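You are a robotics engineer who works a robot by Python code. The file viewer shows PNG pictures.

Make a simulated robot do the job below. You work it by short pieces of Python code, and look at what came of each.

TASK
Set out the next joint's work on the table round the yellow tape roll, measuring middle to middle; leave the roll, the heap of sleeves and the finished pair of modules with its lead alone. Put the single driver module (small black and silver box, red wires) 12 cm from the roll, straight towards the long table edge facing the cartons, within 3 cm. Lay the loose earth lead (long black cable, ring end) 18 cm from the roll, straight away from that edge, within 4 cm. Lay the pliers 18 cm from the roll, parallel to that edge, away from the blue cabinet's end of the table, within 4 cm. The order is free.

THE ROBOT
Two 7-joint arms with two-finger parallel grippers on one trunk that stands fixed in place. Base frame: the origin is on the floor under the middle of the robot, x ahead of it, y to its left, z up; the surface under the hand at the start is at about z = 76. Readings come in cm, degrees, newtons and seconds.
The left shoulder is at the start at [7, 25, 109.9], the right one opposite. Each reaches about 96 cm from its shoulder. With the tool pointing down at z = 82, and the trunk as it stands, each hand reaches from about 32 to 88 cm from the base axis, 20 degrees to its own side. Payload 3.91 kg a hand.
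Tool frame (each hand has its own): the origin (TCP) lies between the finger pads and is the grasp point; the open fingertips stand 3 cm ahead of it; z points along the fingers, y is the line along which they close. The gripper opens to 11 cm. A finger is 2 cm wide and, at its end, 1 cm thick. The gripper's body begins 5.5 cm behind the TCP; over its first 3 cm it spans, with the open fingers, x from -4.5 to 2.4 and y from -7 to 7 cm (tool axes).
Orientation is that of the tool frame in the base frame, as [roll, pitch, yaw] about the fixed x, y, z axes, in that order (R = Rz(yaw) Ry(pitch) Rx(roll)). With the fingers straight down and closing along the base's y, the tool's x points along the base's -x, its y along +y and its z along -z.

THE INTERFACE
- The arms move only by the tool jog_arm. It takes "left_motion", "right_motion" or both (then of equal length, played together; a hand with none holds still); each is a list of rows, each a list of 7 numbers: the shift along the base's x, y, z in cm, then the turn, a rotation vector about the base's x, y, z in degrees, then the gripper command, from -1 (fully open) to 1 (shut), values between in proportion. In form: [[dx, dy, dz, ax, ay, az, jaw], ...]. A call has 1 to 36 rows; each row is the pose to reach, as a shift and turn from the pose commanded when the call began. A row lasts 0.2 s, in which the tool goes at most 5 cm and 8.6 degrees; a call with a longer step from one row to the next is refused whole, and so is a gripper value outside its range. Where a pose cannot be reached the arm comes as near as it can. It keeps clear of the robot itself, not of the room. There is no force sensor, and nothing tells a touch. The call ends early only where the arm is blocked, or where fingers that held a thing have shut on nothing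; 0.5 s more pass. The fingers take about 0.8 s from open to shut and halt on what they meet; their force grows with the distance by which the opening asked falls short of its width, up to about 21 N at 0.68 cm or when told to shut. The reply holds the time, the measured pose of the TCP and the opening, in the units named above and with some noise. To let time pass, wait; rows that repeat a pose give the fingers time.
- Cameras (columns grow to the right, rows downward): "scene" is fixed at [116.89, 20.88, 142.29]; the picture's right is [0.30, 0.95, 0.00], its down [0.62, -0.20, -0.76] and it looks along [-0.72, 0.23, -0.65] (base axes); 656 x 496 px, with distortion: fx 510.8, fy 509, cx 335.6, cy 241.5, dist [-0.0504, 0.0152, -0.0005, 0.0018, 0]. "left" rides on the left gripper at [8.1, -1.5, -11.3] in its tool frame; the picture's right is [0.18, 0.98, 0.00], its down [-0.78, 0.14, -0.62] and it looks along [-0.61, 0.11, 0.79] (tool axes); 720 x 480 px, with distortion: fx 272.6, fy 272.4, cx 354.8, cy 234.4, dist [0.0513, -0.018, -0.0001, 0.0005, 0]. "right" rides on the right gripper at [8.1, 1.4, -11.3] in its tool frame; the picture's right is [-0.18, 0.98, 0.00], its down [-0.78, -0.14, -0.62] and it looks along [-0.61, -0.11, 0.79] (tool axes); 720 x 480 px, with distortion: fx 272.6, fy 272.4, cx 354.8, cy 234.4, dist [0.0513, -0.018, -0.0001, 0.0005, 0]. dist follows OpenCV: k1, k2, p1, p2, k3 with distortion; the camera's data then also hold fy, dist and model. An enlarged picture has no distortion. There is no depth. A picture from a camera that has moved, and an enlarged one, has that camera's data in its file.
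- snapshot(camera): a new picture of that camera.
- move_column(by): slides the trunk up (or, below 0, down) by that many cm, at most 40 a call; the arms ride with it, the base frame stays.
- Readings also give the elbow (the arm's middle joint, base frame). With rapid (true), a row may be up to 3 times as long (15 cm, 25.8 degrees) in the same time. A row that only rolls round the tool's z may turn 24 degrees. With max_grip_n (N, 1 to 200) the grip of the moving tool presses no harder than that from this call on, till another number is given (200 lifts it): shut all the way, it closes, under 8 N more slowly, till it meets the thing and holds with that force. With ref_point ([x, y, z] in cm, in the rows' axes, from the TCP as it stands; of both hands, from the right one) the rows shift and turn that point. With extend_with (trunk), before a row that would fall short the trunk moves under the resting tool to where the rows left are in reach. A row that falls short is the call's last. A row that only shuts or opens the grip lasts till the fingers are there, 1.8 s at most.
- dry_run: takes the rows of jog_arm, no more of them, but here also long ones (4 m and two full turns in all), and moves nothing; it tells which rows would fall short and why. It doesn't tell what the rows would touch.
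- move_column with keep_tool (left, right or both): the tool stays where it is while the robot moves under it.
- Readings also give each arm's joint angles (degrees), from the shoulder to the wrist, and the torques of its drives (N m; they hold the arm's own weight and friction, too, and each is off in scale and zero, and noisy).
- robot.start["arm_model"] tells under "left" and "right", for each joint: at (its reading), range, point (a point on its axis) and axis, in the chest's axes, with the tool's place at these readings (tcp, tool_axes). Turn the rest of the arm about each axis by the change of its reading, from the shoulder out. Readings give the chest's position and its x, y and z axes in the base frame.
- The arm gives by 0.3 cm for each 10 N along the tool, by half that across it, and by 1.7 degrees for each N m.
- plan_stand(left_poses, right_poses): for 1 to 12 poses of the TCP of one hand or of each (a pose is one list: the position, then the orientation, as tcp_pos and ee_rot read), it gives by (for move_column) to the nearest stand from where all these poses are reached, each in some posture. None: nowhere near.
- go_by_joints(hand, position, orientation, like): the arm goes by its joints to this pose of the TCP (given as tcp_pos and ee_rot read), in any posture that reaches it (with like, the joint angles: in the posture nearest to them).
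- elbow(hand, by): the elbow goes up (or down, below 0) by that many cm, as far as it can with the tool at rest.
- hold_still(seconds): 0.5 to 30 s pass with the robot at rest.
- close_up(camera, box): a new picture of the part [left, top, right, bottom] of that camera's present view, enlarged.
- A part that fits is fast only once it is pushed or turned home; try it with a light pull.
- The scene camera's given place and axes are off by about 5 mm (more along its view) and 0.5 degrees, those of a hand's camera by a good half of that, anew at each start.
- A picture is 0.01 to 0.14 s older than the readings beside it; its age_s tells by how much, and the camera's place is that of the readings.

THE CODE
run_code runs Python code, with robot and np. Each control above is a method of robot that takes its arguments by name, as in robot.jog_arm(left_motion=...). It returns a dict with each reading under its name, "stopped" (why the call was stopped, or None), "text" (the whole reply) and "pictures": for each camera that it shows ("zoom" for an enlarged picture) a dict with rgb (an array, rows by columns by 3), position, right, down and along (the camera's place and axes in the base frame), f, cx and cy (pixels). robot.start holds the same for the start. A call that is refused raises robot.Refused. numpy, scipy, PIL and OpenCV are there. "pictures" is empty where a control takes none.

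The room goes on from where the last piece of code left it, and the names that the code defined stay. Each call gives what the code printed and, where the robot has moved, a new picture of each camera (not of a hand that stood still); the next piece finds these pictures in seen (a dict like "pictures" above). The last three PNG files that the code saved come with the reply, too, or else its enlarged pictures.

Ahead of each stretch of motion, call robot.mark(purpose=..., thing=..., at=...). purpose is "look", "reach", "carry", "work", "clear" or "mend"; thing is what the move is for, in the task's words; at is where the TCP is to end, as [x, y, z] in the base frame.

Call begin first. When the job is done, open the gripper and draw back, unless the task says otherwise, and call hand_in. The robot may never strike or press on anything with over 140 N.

Request:
begin()

```text
The code runs in /workdir/runs/start0.
time_s: 0.0
left_tcp_pos: [36.39, 40.9, 96.89]
left_ee_rot: [180.0, -0.2, -179.8]
left_grip_width: 11.0
left_joint angles: [4.4, 86.7, 9.7, 134.4, 97.5, -102.4, 45.1]
left_joint torques: [7.59, 12.23, 6.7, -1.06, -0.04, 0.03, 0.03]
left_elbow: [9.02, 64.87, 108.3]
right_tcp_pos: [57.3, 7.94, 106.78]
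right_ee_rot: [-180.0, -0.1, -180.0]
right_grip_width: 11.03
right_joint angles: [99.7, 5.1, -78.5, 79.4, -82.6, 103.7, -103.8]
right_joint torques: [35.15, 2.05, 9.45, -3.39, 0.25, 0.01, -0.28]
right_elbow: [46.58, -26.65, 116.99]
trunk travel left (down, up): [-53.4, 40.6]
chest position: [0.4, 0.15, 109.85]
chest axes: [[1.0, 0.0004, -0.0033], [-0.0004, 1.0, -0.0019], [0.0033, 0.0019, 1.0]]
at 0 s; pictures: scene, right, left
```

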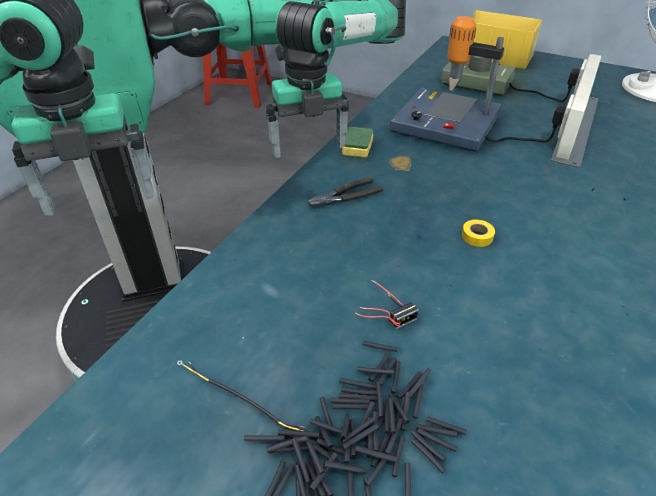

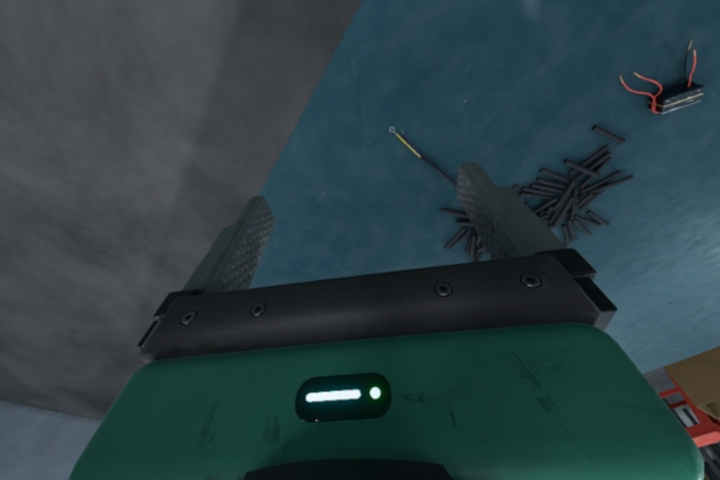

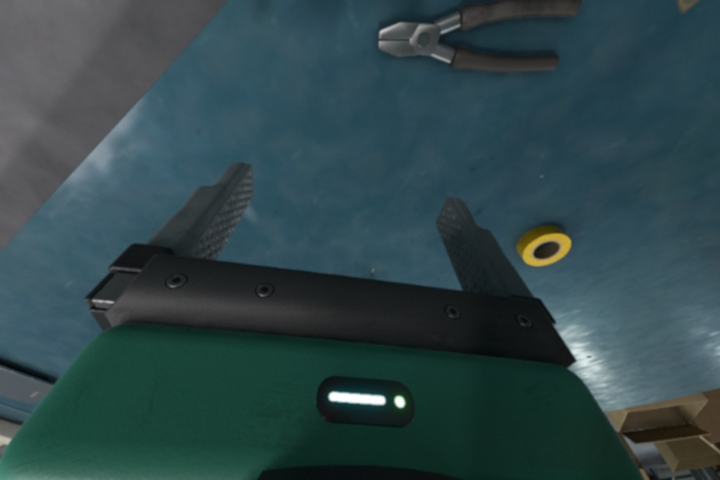

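```python
import cv2
from PIL import Image
print(robot.start.keys())
P=robot.start['pictures']
for k,v in P.items():
    print(k,{a:(b if a!='rgb' else b.shape) for a,b in v.items()})
print(robot.start['arm_model'])
for k in P:
    Image.fromarray(P[k]['rgb']).resize((P[k]['rgb'].shape[1]*2,P[k]['rgb'].shape[0]*2),Image.LANCZOS).save(f'{k}0.png')
```

```text
dict_keys(['stopped', 'text', 'time_s', 'left_tcp_pos', 'left_ee_rot', 'left_grip_width', 'left_joint angles', 'left_joint torques', 'left_elbow', 'right_tcp_pos', 'right_ee_rot', 'right_grip_width', 'right_joint angles', 'right_joint torques', 'right_elbow', 'trunk travel left (down, up)', 'chest position', 'chest axes', 'pictures', 'arm_model'])
scene {'position': array([116.89,  20.88, 142.29]), 'right': array([0.305 , 0.9524, 0.    ]), 'down': array([ 0.6209, -0.1988, -0.7582]), 'along': array([-0.7221,  0.2312, -0.652 ]), 'f': 510.8, 'cx': 335.6, 'cy': 241.5, 'fy': 509.0, 'dist': array([-0.0504,  0.0152, -0.0005,  0.0018,  0.    ]), 'model': 'radial', 'age_s': 0.081, 'rgb': (496, 656, 3)}
right {'position': array([ 49.16,   9.54, 118.07]), 'right': array([ 1.771e-01,  9.842e-01, -6.000e-04]), 'down': array([ 0.7768, -0.1395,  0.6141]), 'along': array([ 0.6043, -0.1092, -0.7892]), 'f': 272.6, 'cx': 354.8, 'cy': 234.4, 'fy': 272.4, 'dist': array([ 0.0513, -0.018 , -0.0001,  0.0005,  0.    ]), 'model': 'radial', 'age_s': 0.035, 'rgb': (480, 720, 3)}
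left {'position': array([ 28.15,  39.59, 108.34]), 'right': array([-1.805e-01,  9.836e-01,  2.000e-04]), 'down': array([0.7759, 0.1422, 0.6146]), 'along': array([ 0.6044,  0.1111, -0.7889]), 'f': 272.6, 'cx': 354.8, 'cy': 234.4, 'fy': 272.4, 'dist': array([ 0.0513, -0.018 , -0.0001,  0.0005,  0.    ]), 'model': 'radial', 'age_s': 0.033, 'rgb': (480, 720, 3)}
{'left': {'at': [4.37, 86.67, 9.72, 134.43, 97.46, -102.35, 45.14], 'range': [[-66.0, 170.0], [-23.0, 147.0], [-147.0, 147.0], [2.0, 144.0], [-164.0, 164.0], [-115.0, 115.0], [-172.0, 172.0]], 'point': [[6.64, 17.23, 0.09], [6.64, 24.79, 0.1], [6.7, 36.77, -0.57], [8.76, 64.74, -1.65], [18.28, 57.99, 1.17], [35.61, 40.57, 6.58], [35.64, 40.59, 1.08]], 'axis': [[0.0, -1.0, -0.0019], [0.9968, -0.0001, 0.0795], [-0.0046, -0.9984, 0.0561], [0.2466, -0.0555, -0.9675], [-0.6888, 0.6922, -0.2153], [-0.7079, -0.7063, -0.0058], [-0.0051, -0.0031, 1.0]], 'slides': [False, False, False, False, False, False, False], 'tcp': [35.71, 40.63, -12.42], 'tool_axes': [[-1.0, -0.0013, -0.0051], [-0.0013, 1.0, 0.0031], [0.0051, 0.0031, -1.0]]}, 'right': {'at': [99.72, 5.06, -78.52, 79.41, -82.63, 103.69, -103.81], 'range': [[-66.0, 170.0], [-23.0, 147.0], [-147.0, 147.0], [2.0, 144.0], [-164.0, 164.0], [-115.0, 115.0], [-172.0, 172.0]], 'point': [[6.64, -17.65, 0.02], [6.64, -25.21, 0.01], [18.42, -26.27, 2.06], [45.99, -26.8, 7.28], [50.63, -16.17, 10.39], [56.42, 7.56, 16.44], [56.45, 7.57, 10.94]], 'axis': [[0.0, -1.0, -0.0019], [0.1721, 0.0019, -0.9851], [0.9813, -0.0884, 0.1712], [-0.1859, -0.2, 0.962], [0.2303, 0.9429, 0.2406], [-0.9712, 0.2384, -0.0047], [0.0055, 0.0028, -1.0]], 'slides': [False, False, False, False, False, False, False], 'tcp': [56.53, 7.61, -2.56], 'tool_axes': [[-1.0, -0.0004, -0.0055], [-0.0004, 1.0, 0.0028], [0.0055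, 0.0028, -1.0]]}}
at 0 s; pictures: scene0.png, right0.png, left0.png
```

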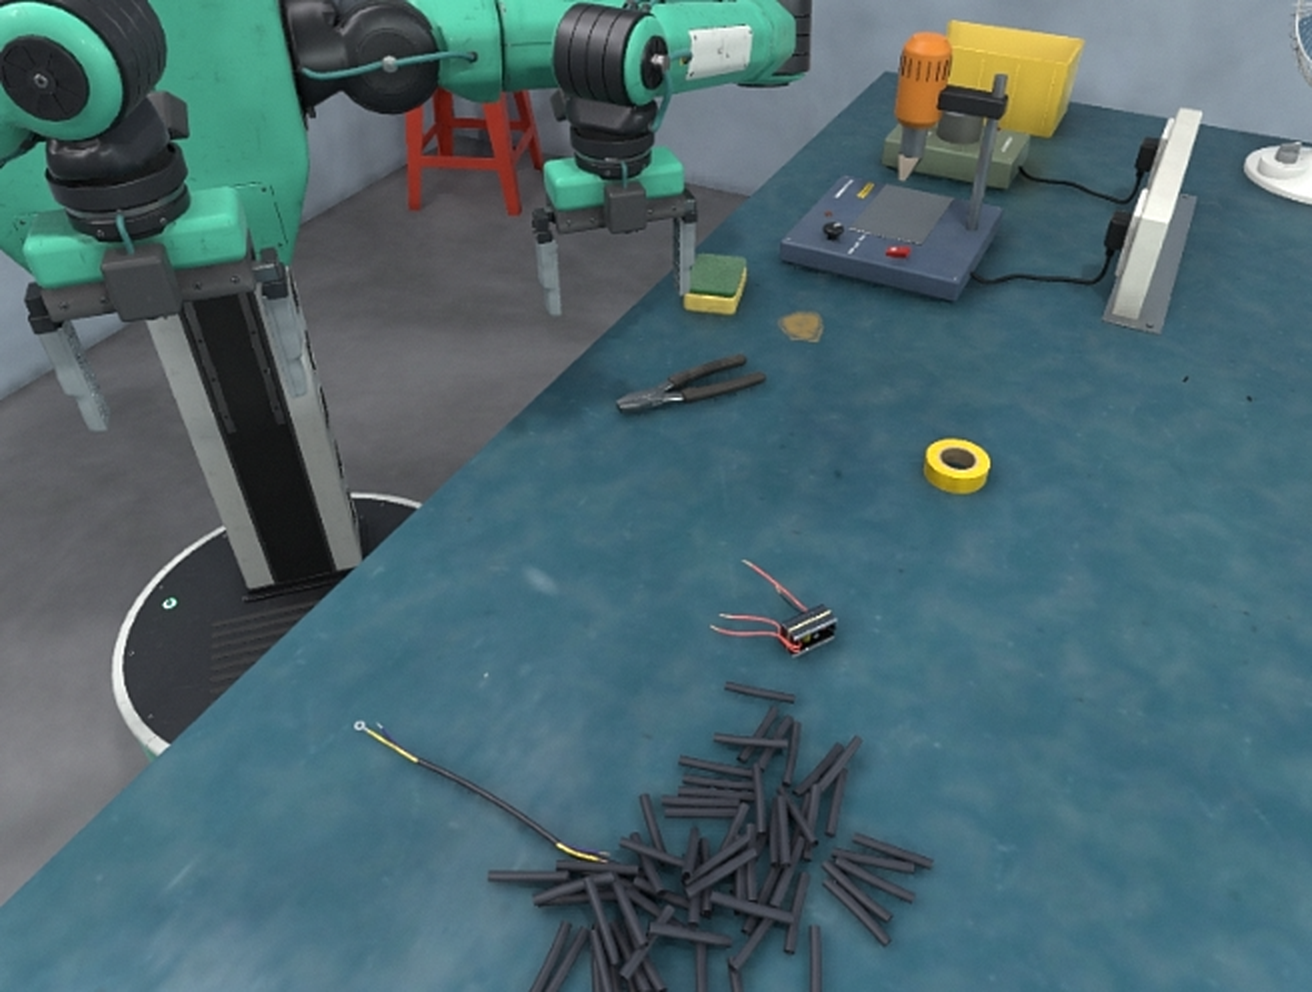

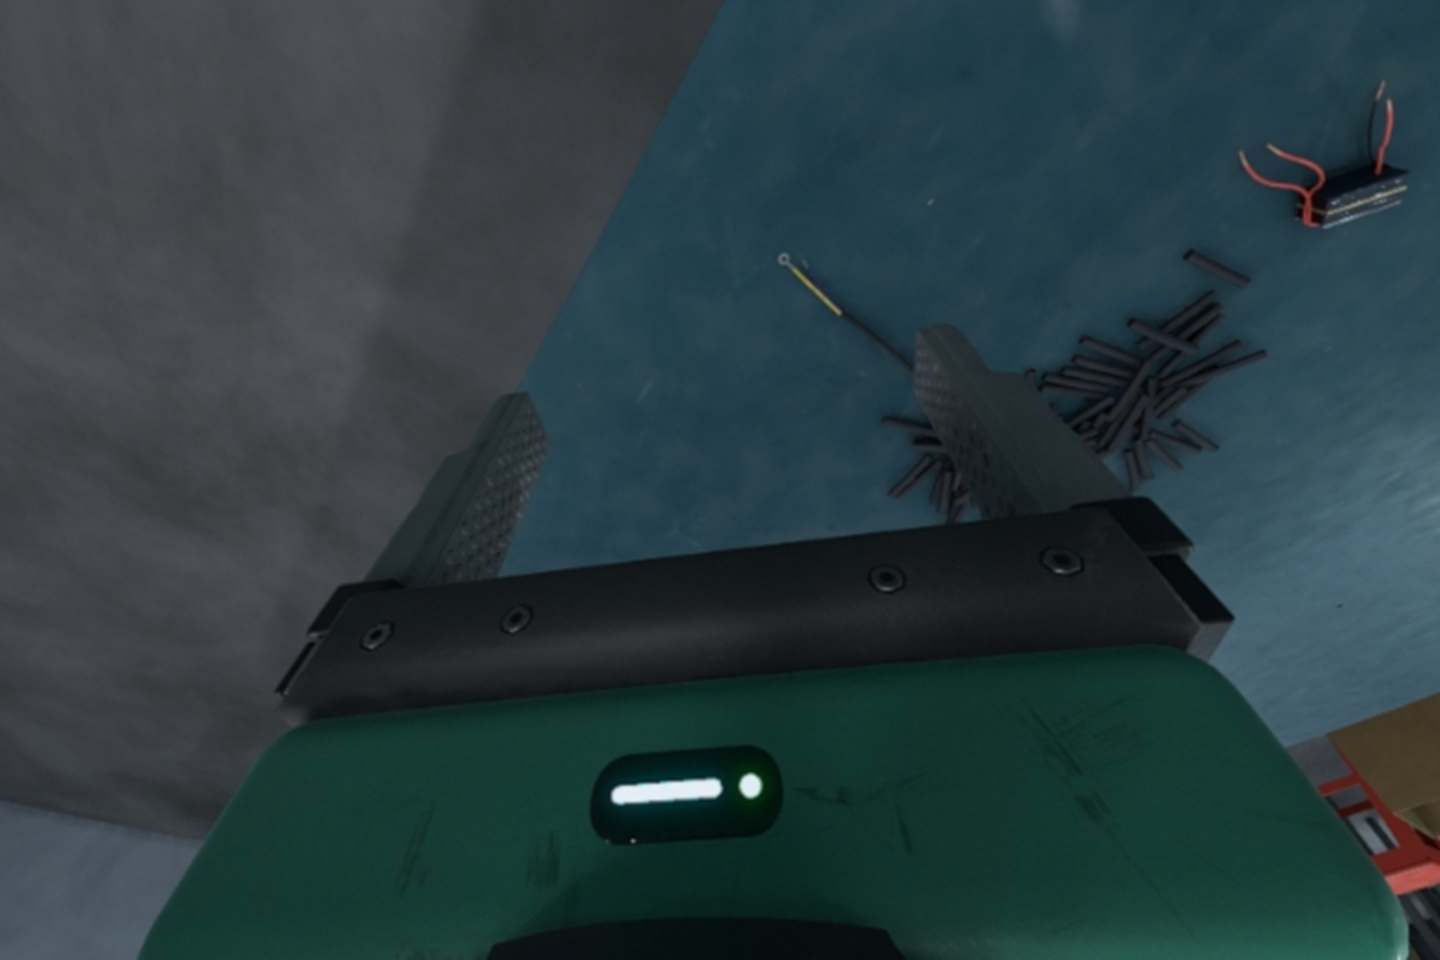

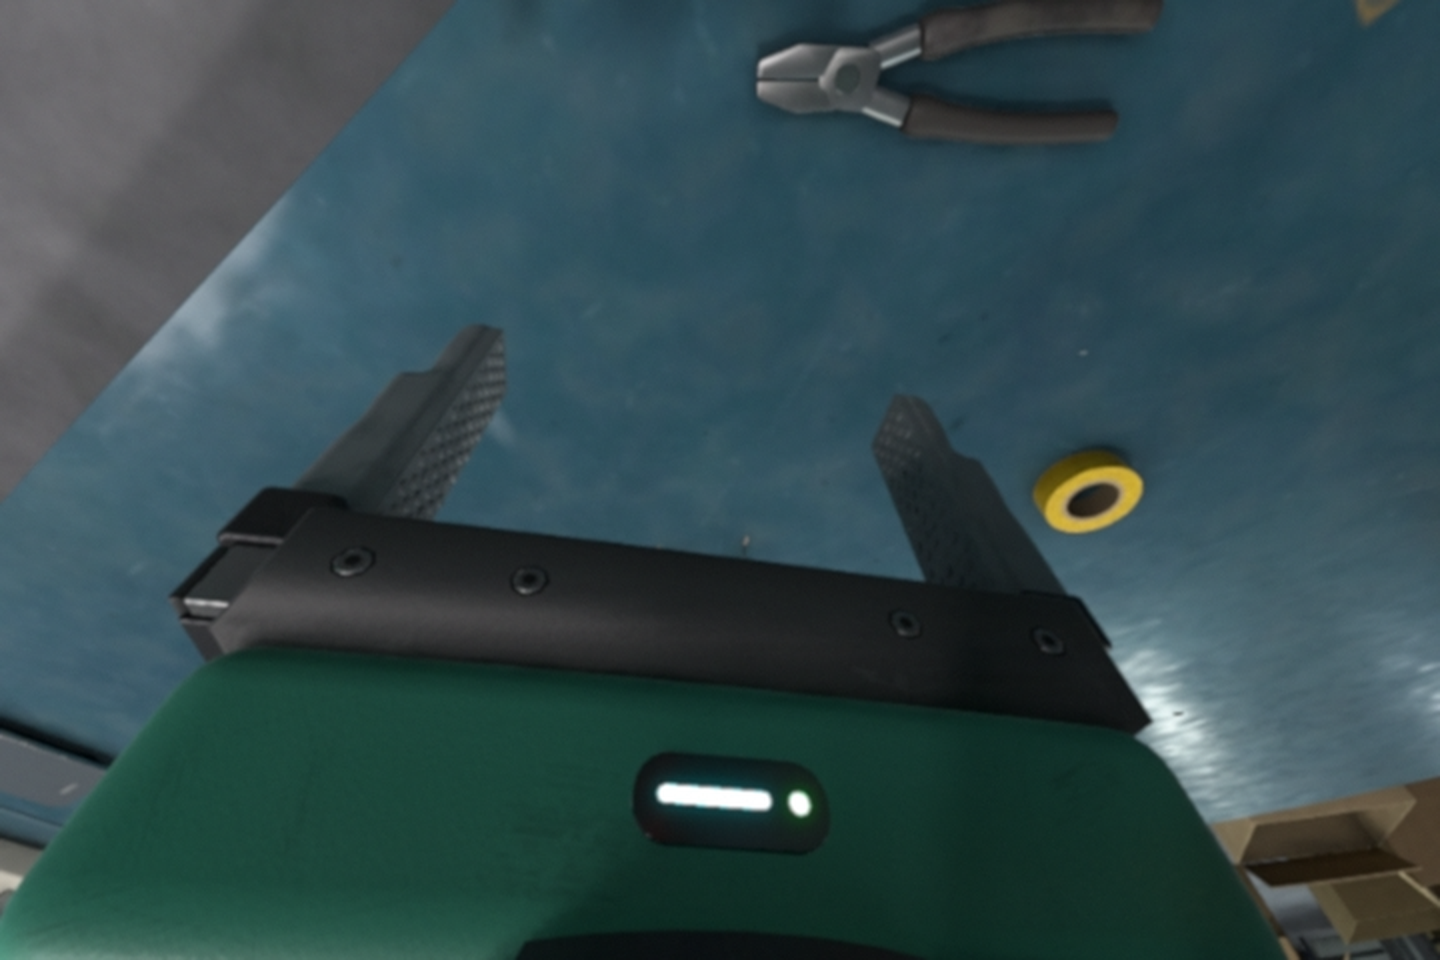

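```python
def ray(p,u,v):
    f=p['f'];fy=p.get('fy',f)
    K=np.array([[f,0,p['cx']],[0,fy,p['cy']],[0,0,1.]])
    d=p.get('dist',None)
    if d is None: d=np.zeros(5)
    xy=cv2.undistortPointsIter(np.array([[[u,v]]],float),K,np.array(d,float),None,None,(3,100,1e-9))[0,0]
    r=xy[0]*np.array(p['right'])+xy[1]*np.array(p['down'])+np.array(p['along'])
    return np.array(p['position'],float),r/np.linalg.norm(r)
def hit(p,u,v,z=76.):
    o,r=ray(p,u,v); return o+r*(z-o[2])/r[2]
def proj(p,X):
    X=np.atleast_2d(np.array(X,float))-p['position']
    c=np.stack([X@p['right'],X@p['down'],X@p['along']],1)
    f=p['f'];fy=p.get('fy',f)
    K=np.array([[f,0,p['cx']],[0,fy,p['cy']],[0,0,1.]])
    d=p.get('dist',None)
    if d is None: d=np.zeros(5)
    return cv2.projectPoints(c,np.zeros(3),np.zeros(3),K,np.array(d,float))[0][:,0]
def tri(*obs):
    A=np.zeros((3,3));b=np.zeros(3);R=[]
    for p,u,v in obs:
        o,r=ray(p,u,v);M=np.eye(3)-np.outer(r,r);A+=M;b+=M@o;R.append((o,M))
    X=np.linalg.solve(A,b)
    return X,[round(float(np.linalg.norm(M@(X-o))),2) for o,M in R]
np.set_printoptions(precision=2,suppress=True)
S,L,Rr=P['scene'],P['left'],P['right']
print('ring',tri((S,180,362.5),(Rr,392,129.5)))
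print('roll top',tri((S,478.7,229.5),(L,546.5,250)))
print('plier tip',tri((S,308.5,201.5),(L,378.5,39.5)))
print('edge scene',[hit(S,*q) for q in [(0,453),(85,374),(210,252),(350,122),(443,36)]])
print('edge right',[hit(Rr,*q) for q in [(362,0),(262,190)]])
print('edge left',[hit(L,*q) for q in [(228,0),(0,250)]])
print('far edge left',[hit(L,*q) for q in [(608,412),(719,388)]])
print('far edge right',[hit(Rr,*q) for q in [(646,373),(719,347)]])
print('end edge left',[hit(L,*q) for q in [(0,358),(55,382)]])
print('end edge scene',[hit(S,*q) for q in [(443,36),(640,69)]])
z1=robot.close_up(camera='left',box=[0,330,150,480])
z2=robot.close_up(camera='left',box=[570,350,720,480])
z3=robot.close_up(camera='right',box=[590,330,720,480])
```

```text
ring (array([63.12, 12.42, 75.15]), [0.36, 0.36])
roll top (array([49.89, 72.66, 77.03]), [0.01, 0.01])
plier tip (array([29.4 , 42.38, 76.46]), [0.31, 0.31])
edge scene [array([ 71.9 , -13.02,  76.  ]), array([61.7 , -2.22, 76.  ]), array([39.  , 20.07, 76.  ]), array([-3.44, 63.54, 76.  ]), array([-58.92, 120.11,  76.  ])]
edge right [array([47.81, 10.59, 76.  ]), array([ 68.98, -10.33,  76.  ])]
edge left [array([29.11, 28.37, 76.  ]), array([65.61, -8.33, 76.  ])]
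far edge left [array([103.04, 126.59,  76.  ]), array([ 84.92, 143.91,  76.  ])]
far edge right [array([149.73,  81.49,  76.  ]), array([137.47,  94.89,  76.  ])]
end edge left [array([101.23, -26.87,  76.  ]), array([111.35, -19.91,  76.  ])]
end edge scene [array([-58.92, 120.11,  76.  ]), array([-10.7 , 169.81,  76.  ])]
at 0 s; pictures: 002_zoom.png, 003_zoom.png, 004_zoom.png
```

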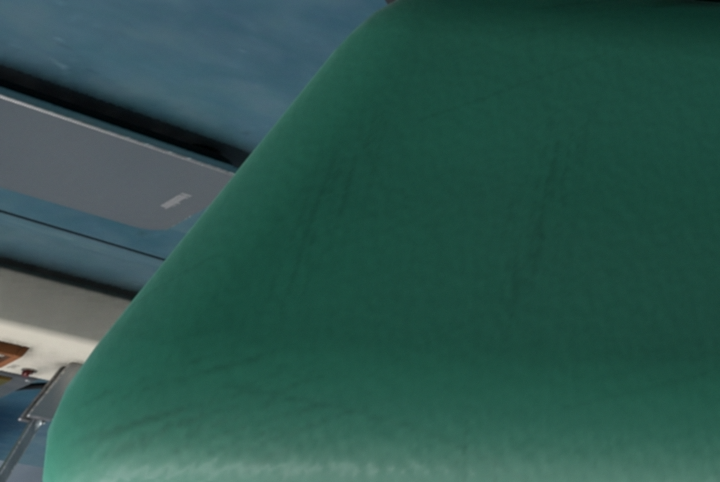

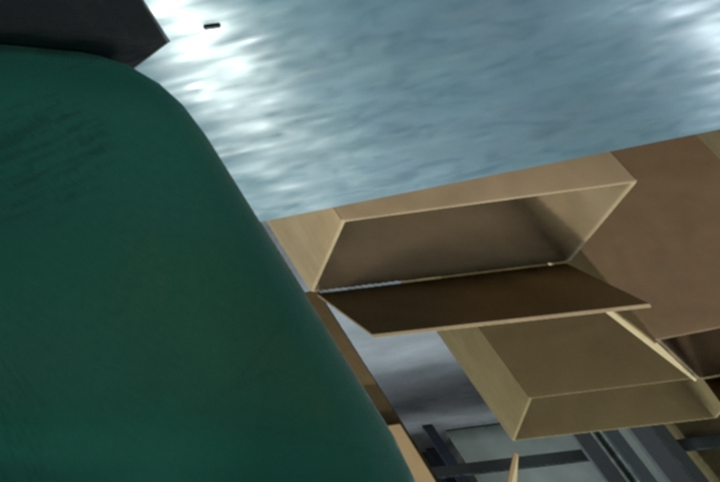

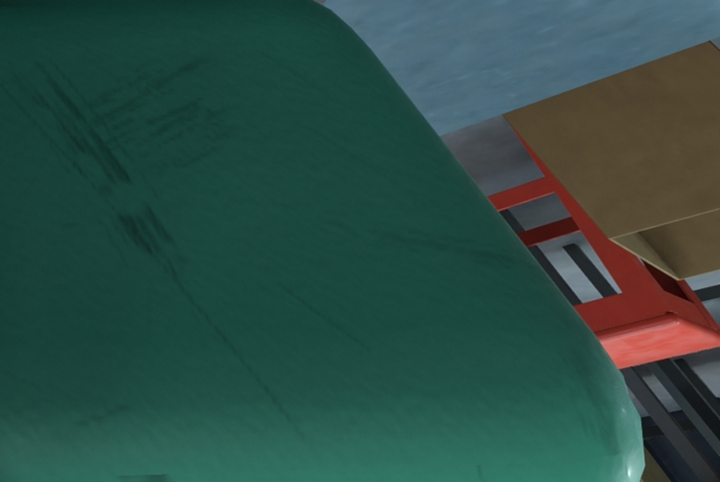

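```python
z1=robot.close_up(camera='left',box=[0,400,60,480])
z2=robot.close_up(camera='scene',box=[345,265,445,345])
z3=robot.close_up(camera='scene',box=[165,340,335,465])
print({a:(b if a!='rgb' else b.shape) for a,b in z1['pictures']['zoom'].items()})
```

```text
{'position': array([ 28.15,  39.59, 108.34]), 'right': array([-0.18,  0.98,  0.  ]), 'down': array([0.78, 0.14, 0.61]), 'along': array([ 0.6 ,  0.11, -0.79]), 'f': 1610.2, 'cx': 2151.3, 'cy': -945.7, 'age_s': 0.033, 'rgb': (482, 720, 3)}
at 0 s; pictures: 005_zoom.png, 006_zoom.png, 007_zoom.png
```

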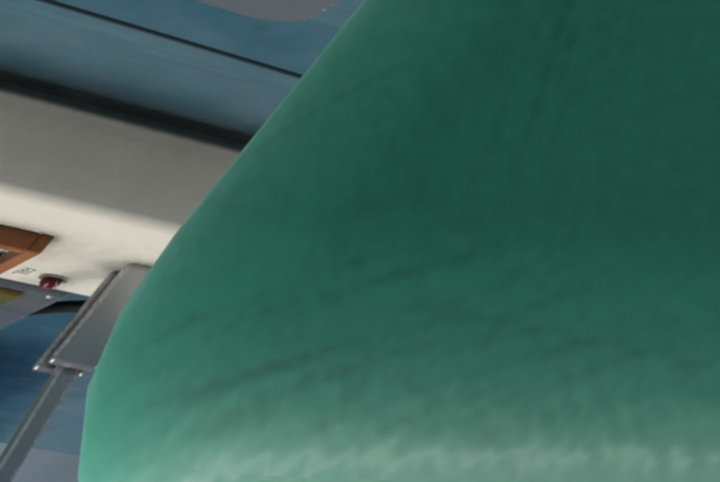

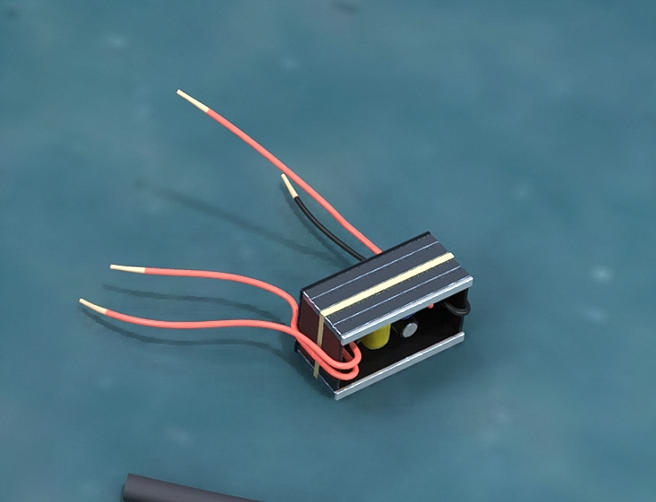

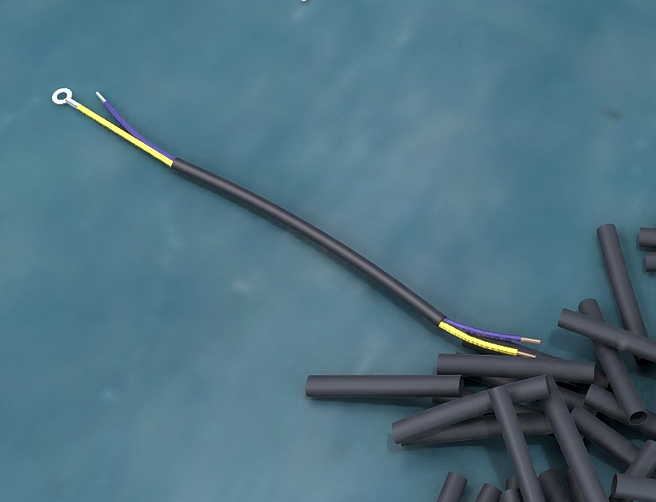

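```python
ZL=z1['pictures']['zoom'];ZM=z2['pictures']['zoom'];ZE=z3['pictures']['zoom']
print('end?',hit(ZL,0,443),hit(ZL,78,455))
a=robot.close_up(camera='right',box=[600,30,720,125]);RM=a['pictures']['zoom']
a=robot.close_up(camera='right',box=[370,110,490,200]);RE=a['pictures']['zoom']
a=robot.close_up(camera='right',box=[0,370,130,480]);RW=a['pictures']['zoom']
```

```text
end? [217.2  -95.26  76.  ] [220.24 -91.5   76.  ]
at 0 s; pictures: 008_zoom.png, 009_zoom.png, 010_zoom.png
```

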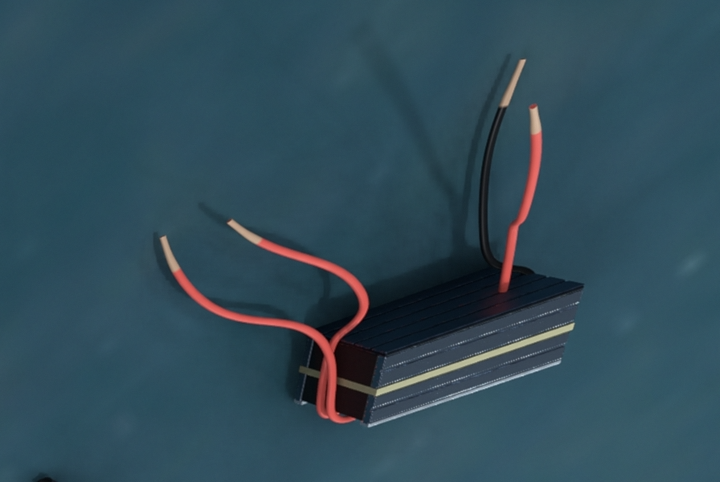

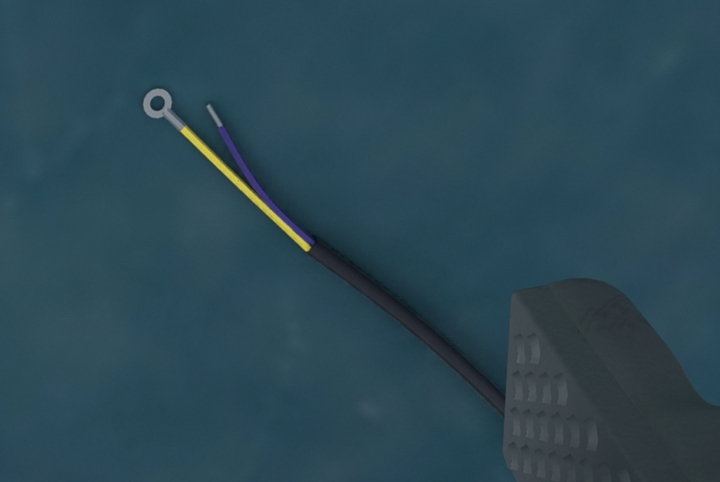

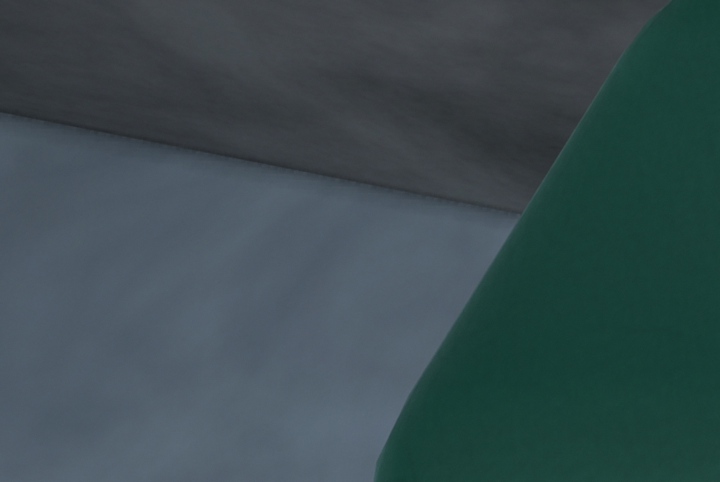

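```python
a=robot.close_up(camera='scene',box=[295,155,405,238]);SP=a['pictures']['zoom']
a=robot.close_up(camera='left',box=[365,0,595,110]);LP=a['pictures']['zoom']
a=robot.close_up(camera='scene',box=[425,192,535,275]);SR=a['pictures']['zoom']
```

```text
at 0 s; pictures: 011_zoom.png, 012_zoom.png, 013_zoom.png
```

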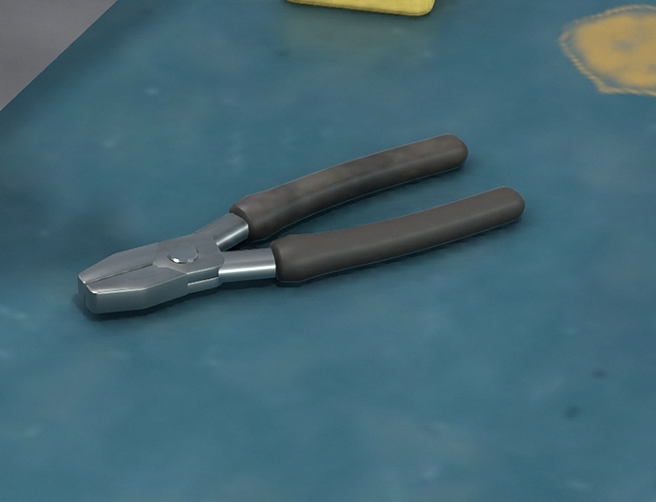

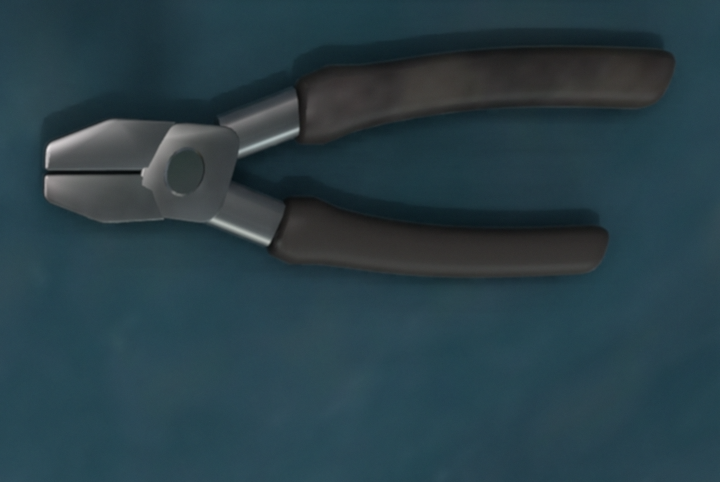

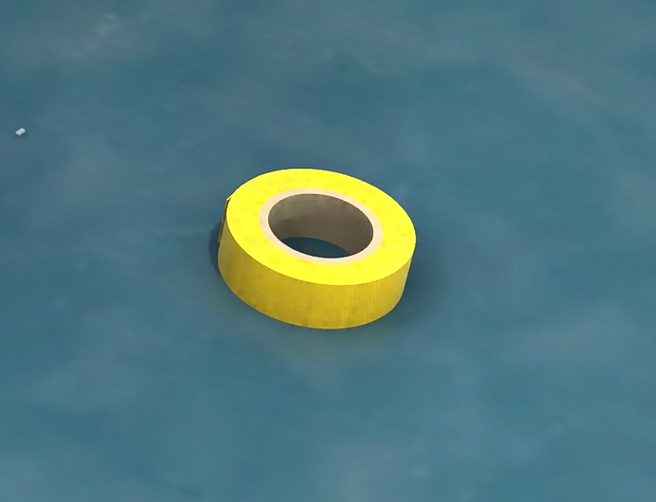

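```python
a=robot.close_up(camera='left',box=[485,205,605,285]);LR=a['pictures']['zoom']
a=robot.close_up(camera='scene',box=[400,0,656,190]);SF=a['pictures']['zoom']
```

```text
at 0 s; pictures: 014_zoom.png, 015_zoom.png
```

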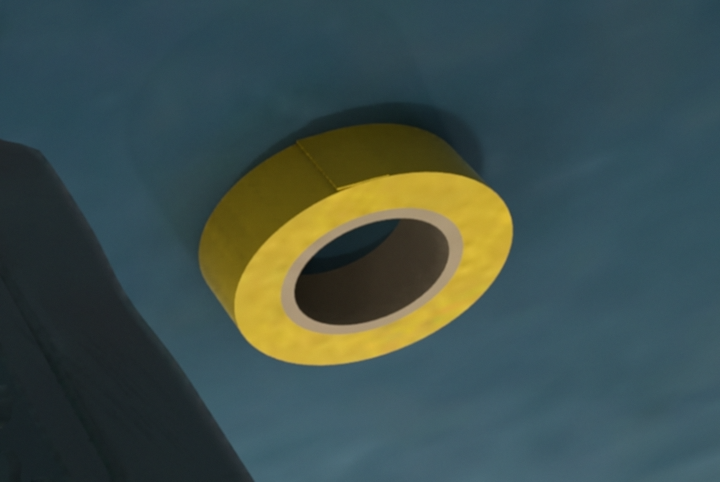

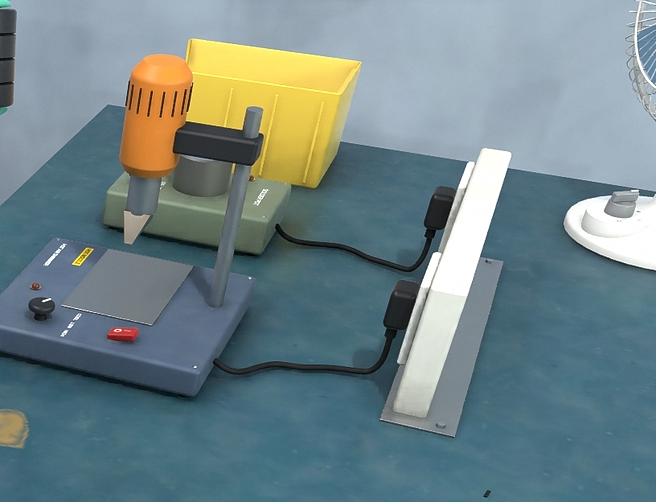

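```python
M={'ring':[(ZE,62,96.5),(RE,157.5,103)],
'bluetip':[(ZE,97.5,93),(RE,208,104)],
'sheath0':[(ZE,174,162),(RE,311,246)],
'mod_t1':[(ZM,80,300),(RM,163,237)],
'mod_t2':[(ZM,110,267),(RM,229,221)],
'mod_t3':[(ZM,178,91),(RM,533,105)],
'mod_t4':[(ZM,283,175),(RM,523,60)],
'mod_c1':[(ZM,301,291),(RM,385,355)],
'mod_c2':[(ZM,429,232),(RM,584,285)],
'mod_c3':[(ZM,473,278),(RM,561,361)],
'mod_c4':[(ZM,342,338),(RM,368,427)],
'pivot':[(SP,182,253),(LP,185,171)],
'ptip':[(SP,85,283),(LP,46,173)],
'roll':[(SR,321,225.5),(LR,372,271)]}
for k,o in M.items(): print(k,*tri(*o))
for z in [75.2,76]:
    print('lead',[hit(ZE,*q,z) for q in [(62,96),(174,162),(250,197),(310,231),(380,277),(442,321),(536,356),(540,341)]])
    print('pl',[hit(LP,*q,z+.8) for q in [(46,173),(185,171),(300,112),(280,228),(675,75),(608,248),(500,45),(480,278)]])
print('roll bottom front',hit(SR,320,329,75.2),'top front',hit(SR,330,285,77.1))
```

```text
ring [63.13 12.4  75.1 ] [0.38, 0.38]
bluetip [63.41 13.82 75.12] [0.37, 0.37]
sheath0 [68.01 16.48 75.49] [0.39, 0.39]
mod_t1 [61.75 42.43 75.58] [0.47, 0.47]
mod_t2 [61.45 43.4  76.3 ] [0.47, 0.47]
mod_t3 [59.04 46.1  80.08] [0.45, 0.45]
mod_t4 [59.1  49.56 75.71] [0.49, 0.49]
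mod_c1 [65.09 47.47 77.83] [0.46, 0.46]
mod_c2 [64.16 51.64 77.85] [0.48, 0.48]
mod_c3 [66.07 52.08 77.85] [0.47, 0.47]
mod_c4 [66.99 47.86 77.87] [0.46, 0.46]
pivot [28.62 46.53 76.23] [0.27, 0.27]
ptip [29.43 42.51 76.35] [0.33, 0.33]
roll [49.91 72.7  77.05] [0.06, 0.06]
lead [array([63.26, 12.04, 75.2 ]), array([67.9 , 16.08, 75.2 ]), array([70.45, 18.75, 75.2 ]), array([72.69, 20.75, 75.2 ]), array([75.48, 22.95, 75.2 ]), array([77.99, 24.81, 75.2 ]), array([80.42, 27.81, 75.2 ]), array([79.89, 28.1 , 75.2 ])]
pl [array([29.39, 42.21, 76.  ]), array([28.58, 46.31, 76.  ]), array([26.63, 49.14, 76.  ]), array([29.44, 49.69, 76.  ]), array([23.92, 59.31, 76.  ]), array([28.08, 60.06, 76.  ]), array([24.22, 54.05, 76.  ]), array([29.57, 56.53, 76.  ])]
lead [array([63.9 , 12.15, 76.  ]), array([68.48, 16.14, 76.  ]), array([71.  , 18.77, 76.  ]), array([73.21, 20.75, 76.  ]), array([75.97, 22.93, 76.  ]), array([78.45, 24.76, 76.  ]), array([80.86, 27.72, 76.  ]), array([80.33, 28.02, 76.  ])]
pl [array([29.36, 42.15, 76.8 ]), array([28.57, 46.14, 76.8 ]), array([26.67, 48.9 , 76.8 ]), array([29.41, 49.44, 76.8 ]), array([24.02, 58.83, 76.8 ]), array([28.08, 59.55, 76.8 ]), array([24.31, 53.69, 76.8 ]), array([29.53, 56.11, 76.8 ])]
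roll bottom front [52.83 71.42 75.2 ] top front [52.77 71.44 77.1 ]
at 0 s; pictures: none, as the robot has not moved
```

```python
from scipy.spatial.transform import Rotation as Ro, Slerp
ZT=75.1
E=np.array([hit(S,*q,ZT) for q in [(0,453),(85,374),(210,252),(350,122),(443,36)]]+[hit(Rr,*q,ZT) for q in [(362,0),(262,190)]]+[hit(L,*q,ZT) for q in [(228,0),(0,250)]])[:,:2]
e=np.linalg.svd(E-E.mean(0))[2][0]; e=e*np.sign(e[0]); n=np.array([-e[1],e[0]])
print('e',e*100,'n',n*100,E@n)
roll=np.array([49.9,72.7])
print('targets',roll+12*n,roll-18*n,roll-18*e,roll+18*e)
mask=np.ones((480,720),np.uint8)
cv2.fillPoly(mask,[np.array([(68,480),(140,365),(135,345),(170,292),(250,195),(277,215),(255,288),(470,260),(455,160),(480,160),(555,248),(618,310),(610,330),(640,345),(706,460),(706,480)])],0)
pts=np.array([[*(ee*e+nn*n),z] for ee in (200,260) for nn in range(30,181,15) for z in (80,100,120)])
tcp=np.array(robot.start['right_tcp_pos']);sh=np.array([-5,-12,0])
res=[]
for ax in range(-45,46,5):
  for ay in range(-60,11,5):
    for az in range(-30,61,5):
        R=Ro.from_rotvec([ax,ay,az],degrees=True).as_matrix()
        c=(pts-(tcp+sh+R@(Rr['position']-tcp)))@np.stack([R@Rr[k] for k in('right','down','along')],1)
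        xy=c[:,:2]/c[:,2:];r2=(xy**2).sum(1);uv=xy*(1+.0513*r2-.018*r2**2)[:,None]*272.6+[354.8,234.4]
        ok=(c[:,2]>0)&(r2<2.5)&(uv[:,0]>=0)&(uv[:,0]<719)&(uv[:,1]>=0)&(uv[:,1]<479)
        fr=mask[uv[ok,1].astype(int),uv[ok,0].astype(int)].sum()/len(pts)
        res.append((np.linalg.norm([ax,ay,az]),fr,ax,ay,az))
for th in(.6,.8,.95): print(th,sorted(r for r in res if r[1]>=th)[:2])
for nm,p in dict(pl=[27.7,51,78.3,180,0,101],pl2=[27.7,51,78.3,180,0,-79],plT=[37.2,85.5,78.3,180,0,101],plT2=[37.2,85.5,78.3,180,0,-79],mod=[65.6,50,78.8,180,0,-167.5],modT=[59,82,78.8,180,0,-167.5],modT2=[59,82,86,180,0,-167.5],lead=[72,20,78.2,180,0,-138],leadT=[37,60,78.2,180,0,-100]).items():
    print(nm,robot.plan_stand(left_poses=[p])['text'])
```

```text
e [ 70.14 -71.28] n [71.28 70.14] [41.35 41.67 41.12 41.36 41.49 41.5  41.93 40.45 40.73]
targets [58.45 81.12] [37.07 60.07] [37.27 85.53] [62.53 59.87]
0.6 [(np.float64(43.01162633521314), np.float64(0.6060606060606061), -15, -35, 20), (np.float64(43.01162633521314), np.float64(0.6060606060606061), -5, -40, 15)]
0.8 [(np.float64(48.47679857416329), np.float64(0.8181818181818182), -15, -45, 10), (np.float64(49.24428900898052), np.float64(0.8333333333333334), -20, -45, 0)]
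0.95 [(np.float64(57.227615711297986), np.float64(0.9545454545454546), -35, -45, 5), (np.float64(57.879184513951124), np.float64(0.9545454545454546), -35, -45, 10)]
pl by: 0.0
pl2 by: 0.0
plT by: -10.0
plT2 by: -10.0
mod by: -10.0
modT by: None
modT2 by: None
lead by: -10.0
leadT by: 0.0
at 0 s; pictures: scene
```

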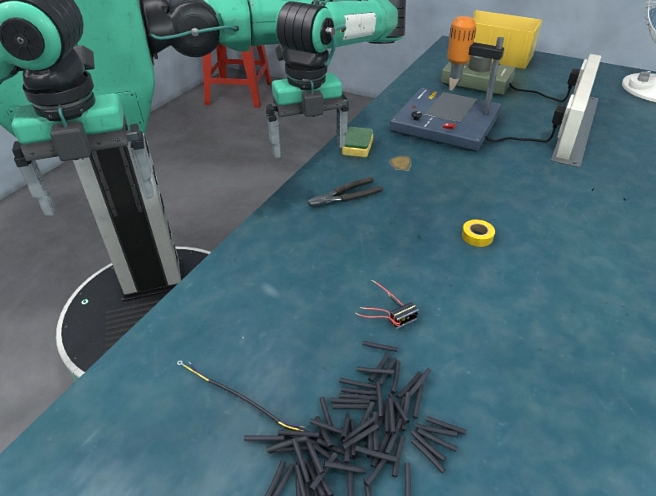

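```python
st=dict(robot.start)
def upd(r):
    for k,v in r.items():
        if k not in('pictures',): st[k]=v
    return r
def Rof(h): return Ro.from_euler('xyz',st[h+'_ee_rot'],degrees=True)
def Rt(yaw,lean=0):  # yaw 0 = start pose; lean>0 = fingers point outwards
    return Ro.from_euler('z',yaw,degrees=True)*Ro.from_euler('y',-lean,degrees=True)*Ro.from_euler('xyz',[180,0,180],degrees=True)
def jaw(w): return float(np.clip(1-2*w/11,-1,1))
def path(h,wps,j0,j1=None,v=4.0,w=7.0,blend=5.,p0=None,R0=None):
    """wps: list of (pos,Rot). rounded corners, eased speed."""
    p0=np.array(st[h+'_tcp_pos']) if p0 is None else np.array(p0,float);R0=Rof(h) if R0 is None else R0
    j1=j0 if j1 is None else j1
    Q=[np.zeros(6)]+[np.r_[np.array(p,float)-p0,(R*R0.inv()).as_rotvec(degrees=True)] for p,R in wps]
    D=[Q[0]]
    for i in range(1,len(Q)-1):
        la=np.linalg.norm((Q[i]-Q[i-1])[:3]);lb=np.linalg.norm((Q[i+1]-Q[i])[:3])
        a=Q[i]+(Q[i-1]-Q[i])*min(.5,blend/max(la,1e-6));b=Q[i]+(Q[i+1]-Q[i])*min(.5,blend/max(lb,1e-6))
        for t in np.linspace(0,1,12): D.append((1-t)**2*a+2*t*(1-t)*Q[i]+t*t*b)
    D.append(Q[-1]);D=np.array(D);d=np.diff(D,axis=0)
    s=np.r_[0,np.cumsum(np.maximum(np.linalg.norm(d[:,:3],axis=1)/v,np.linalg.norm(d[:,3:],axis=1)/w)+1e-9)]
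    N=1
    while True:
        k=np.arange(N);sp=np.minimum(1,np.minimum((k+1)/2.5,(N-k)/3.5))
        if sp.sum()>=s[-1]: break
        N+=1
    u=np.cumsum(sp)/sp.sum()
    return [[float(np.interp(t*s[-1],s,D[:,c])) for c in range(6)]+[float(np.clip(j0+(j1-j0)*min(1,t*1.3),-1,1))] for t in u]
def show(r,h='left'):
    print('stopped',r['stopped'],'t',r['time_s'],r[h+'_tcp_pos'],r[h+'_ee_rot'],'w',r[h+'_grip_width'],'q',r[h+'_joint angles'],'tau',r[h+'_joint torques'],'el',r[h+'_elbow'],'chest',r['chest position'])
rows=path('right',[(np.array(st['right_tcp_pos'])+[0,-15,0],Ro.from_rotvec([-15,-45,10],degrees=True)*Rof('right'))],-1)
print(len(rows),robot.dry_run(right_motion=rows)['text'])
for lean in(10,15,20,25,30):
  for z in(78.8,85):
    print(lean,z,robot.plan_stand(left_poses=[[58.3,81,z,*Rt(47,lean).as_euler('xyz',degrees=True)]])['text'])
```

```text
10 every row is in reach
10 78.8 by: -10.0
10 85 by: 0.0
15 78.8 by: -10.0
15 85 by: 0.0
20 78.8 by: -10.0
20 85 by: 0.0
25 78.8 by: -10.0
25 85 by: 0.0
30 78.8 by: -10.0
30 85 by: 0.0
at 0 s; pictures: scene
```

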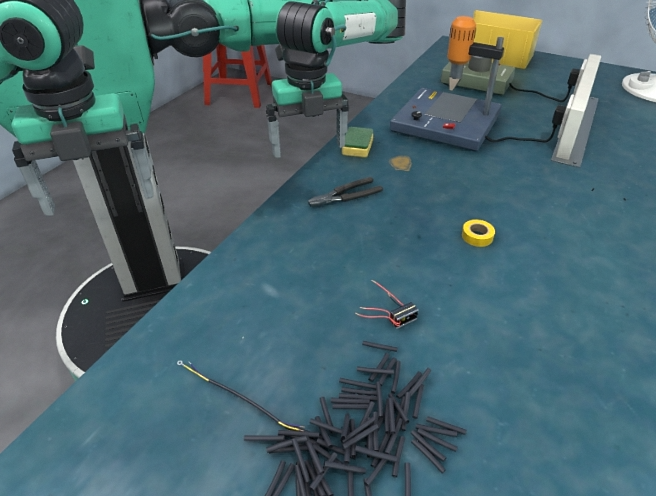

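```python
robot.mark(purpose='look',thing="blue cabinet's end of the table",at=[57.3,-7.1,106.8])
r=upd(robot.jog_arm(right_motion=rows));show(r,'right')
Image.fromarray(r['pictures']['right']['rgb'][::-1,::-1]).resize((1440,960),Image.LANCZOS).save('r1.png')
```

```text
stopped None t 3.0 [57.08, -7.17, 106.95] [-156.3, 42.2, -160.0] w 11.03 q [110.7, 26.4, -95.5, 118.2, -117.9, 96.1, -100.9] tau [30.6, 2.15, 8.38, -5.92, -0.54, 0.12, -0.12] el [41.64, -41.07, 122.66] chest [0.24, 0.11, 109.95]
Traceback (most recent call last):
  File "code10", line 4, in <module>
    Image.fromarray(r['pictures']['right']['rgb'][::-1,::-1]).resize((1440,960),Image.LANCZOS).save('r1.png')
                    ~~~~~~~~~~~~~^^^^^^^^^
KeyError: 'right'
at 3 s; pictures: scene, right
```

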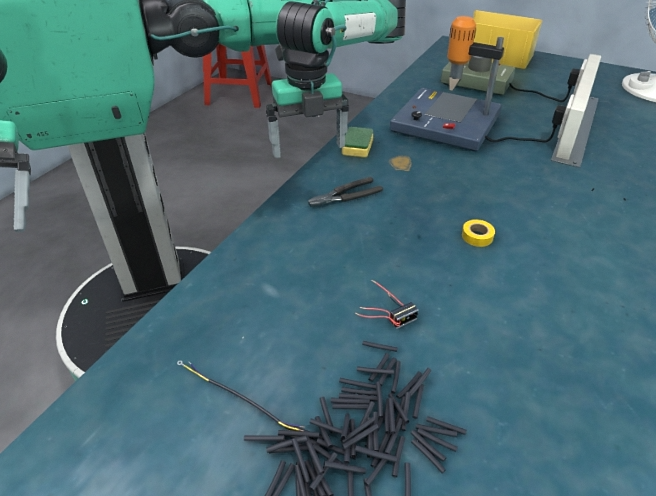

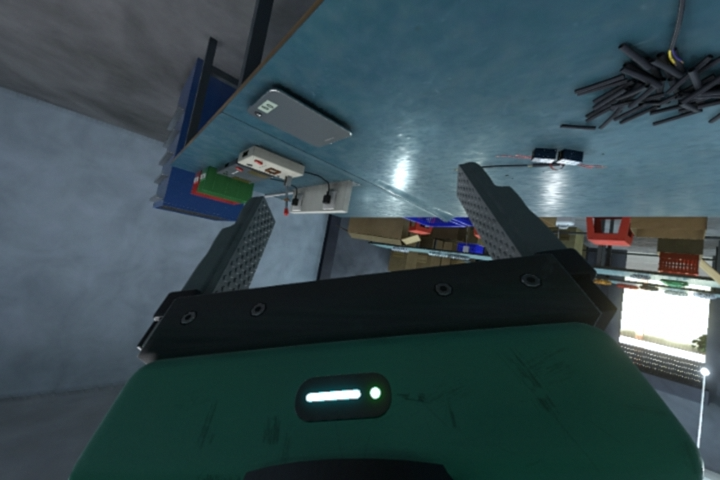

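```python
R1=seen['right']
a=robot.close_up(camera='right',box=[120,40,360,230])
a=robot.close_up(camera='right',box=[610,0,720,80]);RE2=a['pictures']['zoom']
eu=lambda y,l=0:list(Rt(y,l).as_euler('xyz',degrees=True))
poses=[[27.7,51,78.3,*eu(101)],[37.3,85.5,78.3,*eu(101)],[65,50,78.5,*eu(12.5,20)],[58.3,81,78.5,*eu(47,20)],[72,20,78.2,*eu(42)],[37,60,78.2,*eu(90)]]
print(robot.plan_stand(left_poses=poses)['text'])
for y in(101,-79):
    rows=path('left',[([27.7,51,88],Rt(y)),([27.7,51,78.3],Rt(y))],-1)
    print(y,len(rows),robot.dry_run(left_motion=rows)['text'])
    rows=path('left',[([27.7,51,96],Rt(y)),([27.7,51,88.3],Rt(y)),([27.7,51,96],Rt(y)),([37.3,85.5,96],Rt(y)),([37.3,85.5,88.3],Rt(y))],-1,v=5,w=8.5,blend=0.1)
    print(y,'as if trunk -10',len(rows),robot.dry_run(left_motion=rows)['text'])
```

```text
by: -10.0
101 18 every row is in reach
101 as if trunk -10 26 every row is in reach
-79 15 every row is in reach
-79 as if trunk -10 24 every row is in reach
at 3 s; pictures: scene, 040_zoom.png, 041_zoom.png
```

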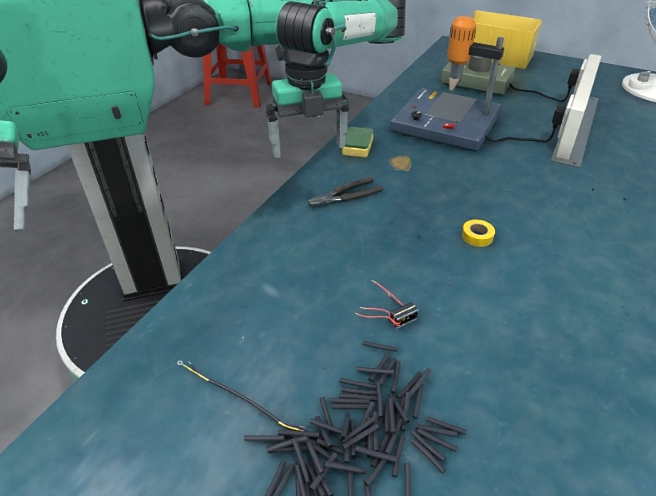

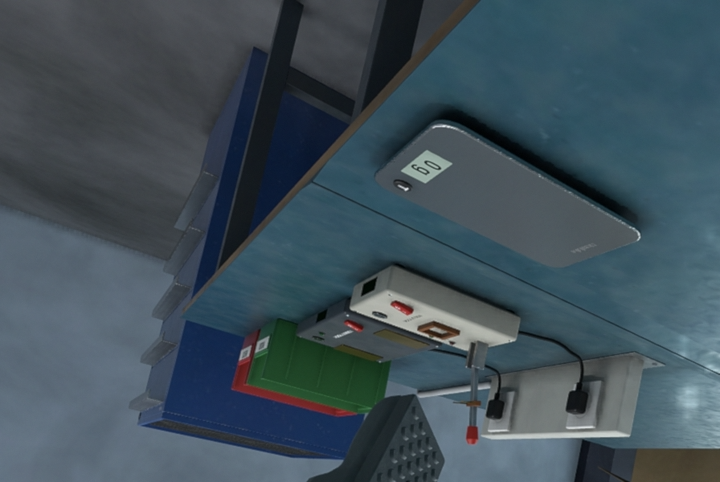

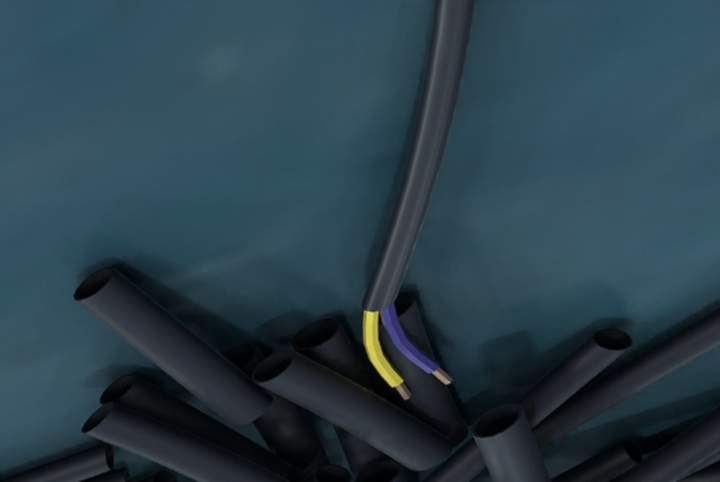

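```python
print('drill corner',hit(S,478,150,ZT),'strip',hit(S,552,160,ZT),hit(S,581,166,ZT),'sponge',hit(S,368,157,ZT),'drill top',hit(S,462,20,102))
robot.mark(purpose='reach',thing='pliers',at=[27.7,51,78.4])
r=upd(robot.move_column(by=-10));show(r)
rows=path('left',[([27.7,51,84],Rt(-79))],-1,jaw(8))
print(robot.dry_run(left_motion=rows)['text'])
r=upd(robot.jog_arm(left_motion=rows));show(r)
```

```text
drill corner [19.23 90.46 75.1 ] strip [ 29.1  105.83  75.1 ] [ 33.64 111.06  75.1 ] sponge [13.94 62.35 75.1 ] drill top [  0.69  91.23 102.  ]
stopped None t 4.8 [36.32, 41.08, 87.13] [-179.9, -0.2, -179.8] w 11.0 q [4.4, 87.0, 9.4, 134.2, 97.6, -101.9, 45.0] tau [7.33, 12.17, 6.77, -1.37, -0.1, -0.01, 0.04] el [9.03, 64.82, 98.51] chest [0.31, 0.13, 99.96]
every row is in reach
stopped None t 8.8 [27.54, 50.95, 84.02] [179.8, 0.2, 100.9] w 7.98 q [-46.2, 62.3, 66.5, 135.6, 88.0, -114.6, -57.5] tau [0.64, 8.68, 6.3, 0.87, 0.01, -0.11, 0.11] el [-4.76, 61.28, 87.46] chest [0.28, 0.15, 99.96]
at 9 s; pictures: scene, right, left
```

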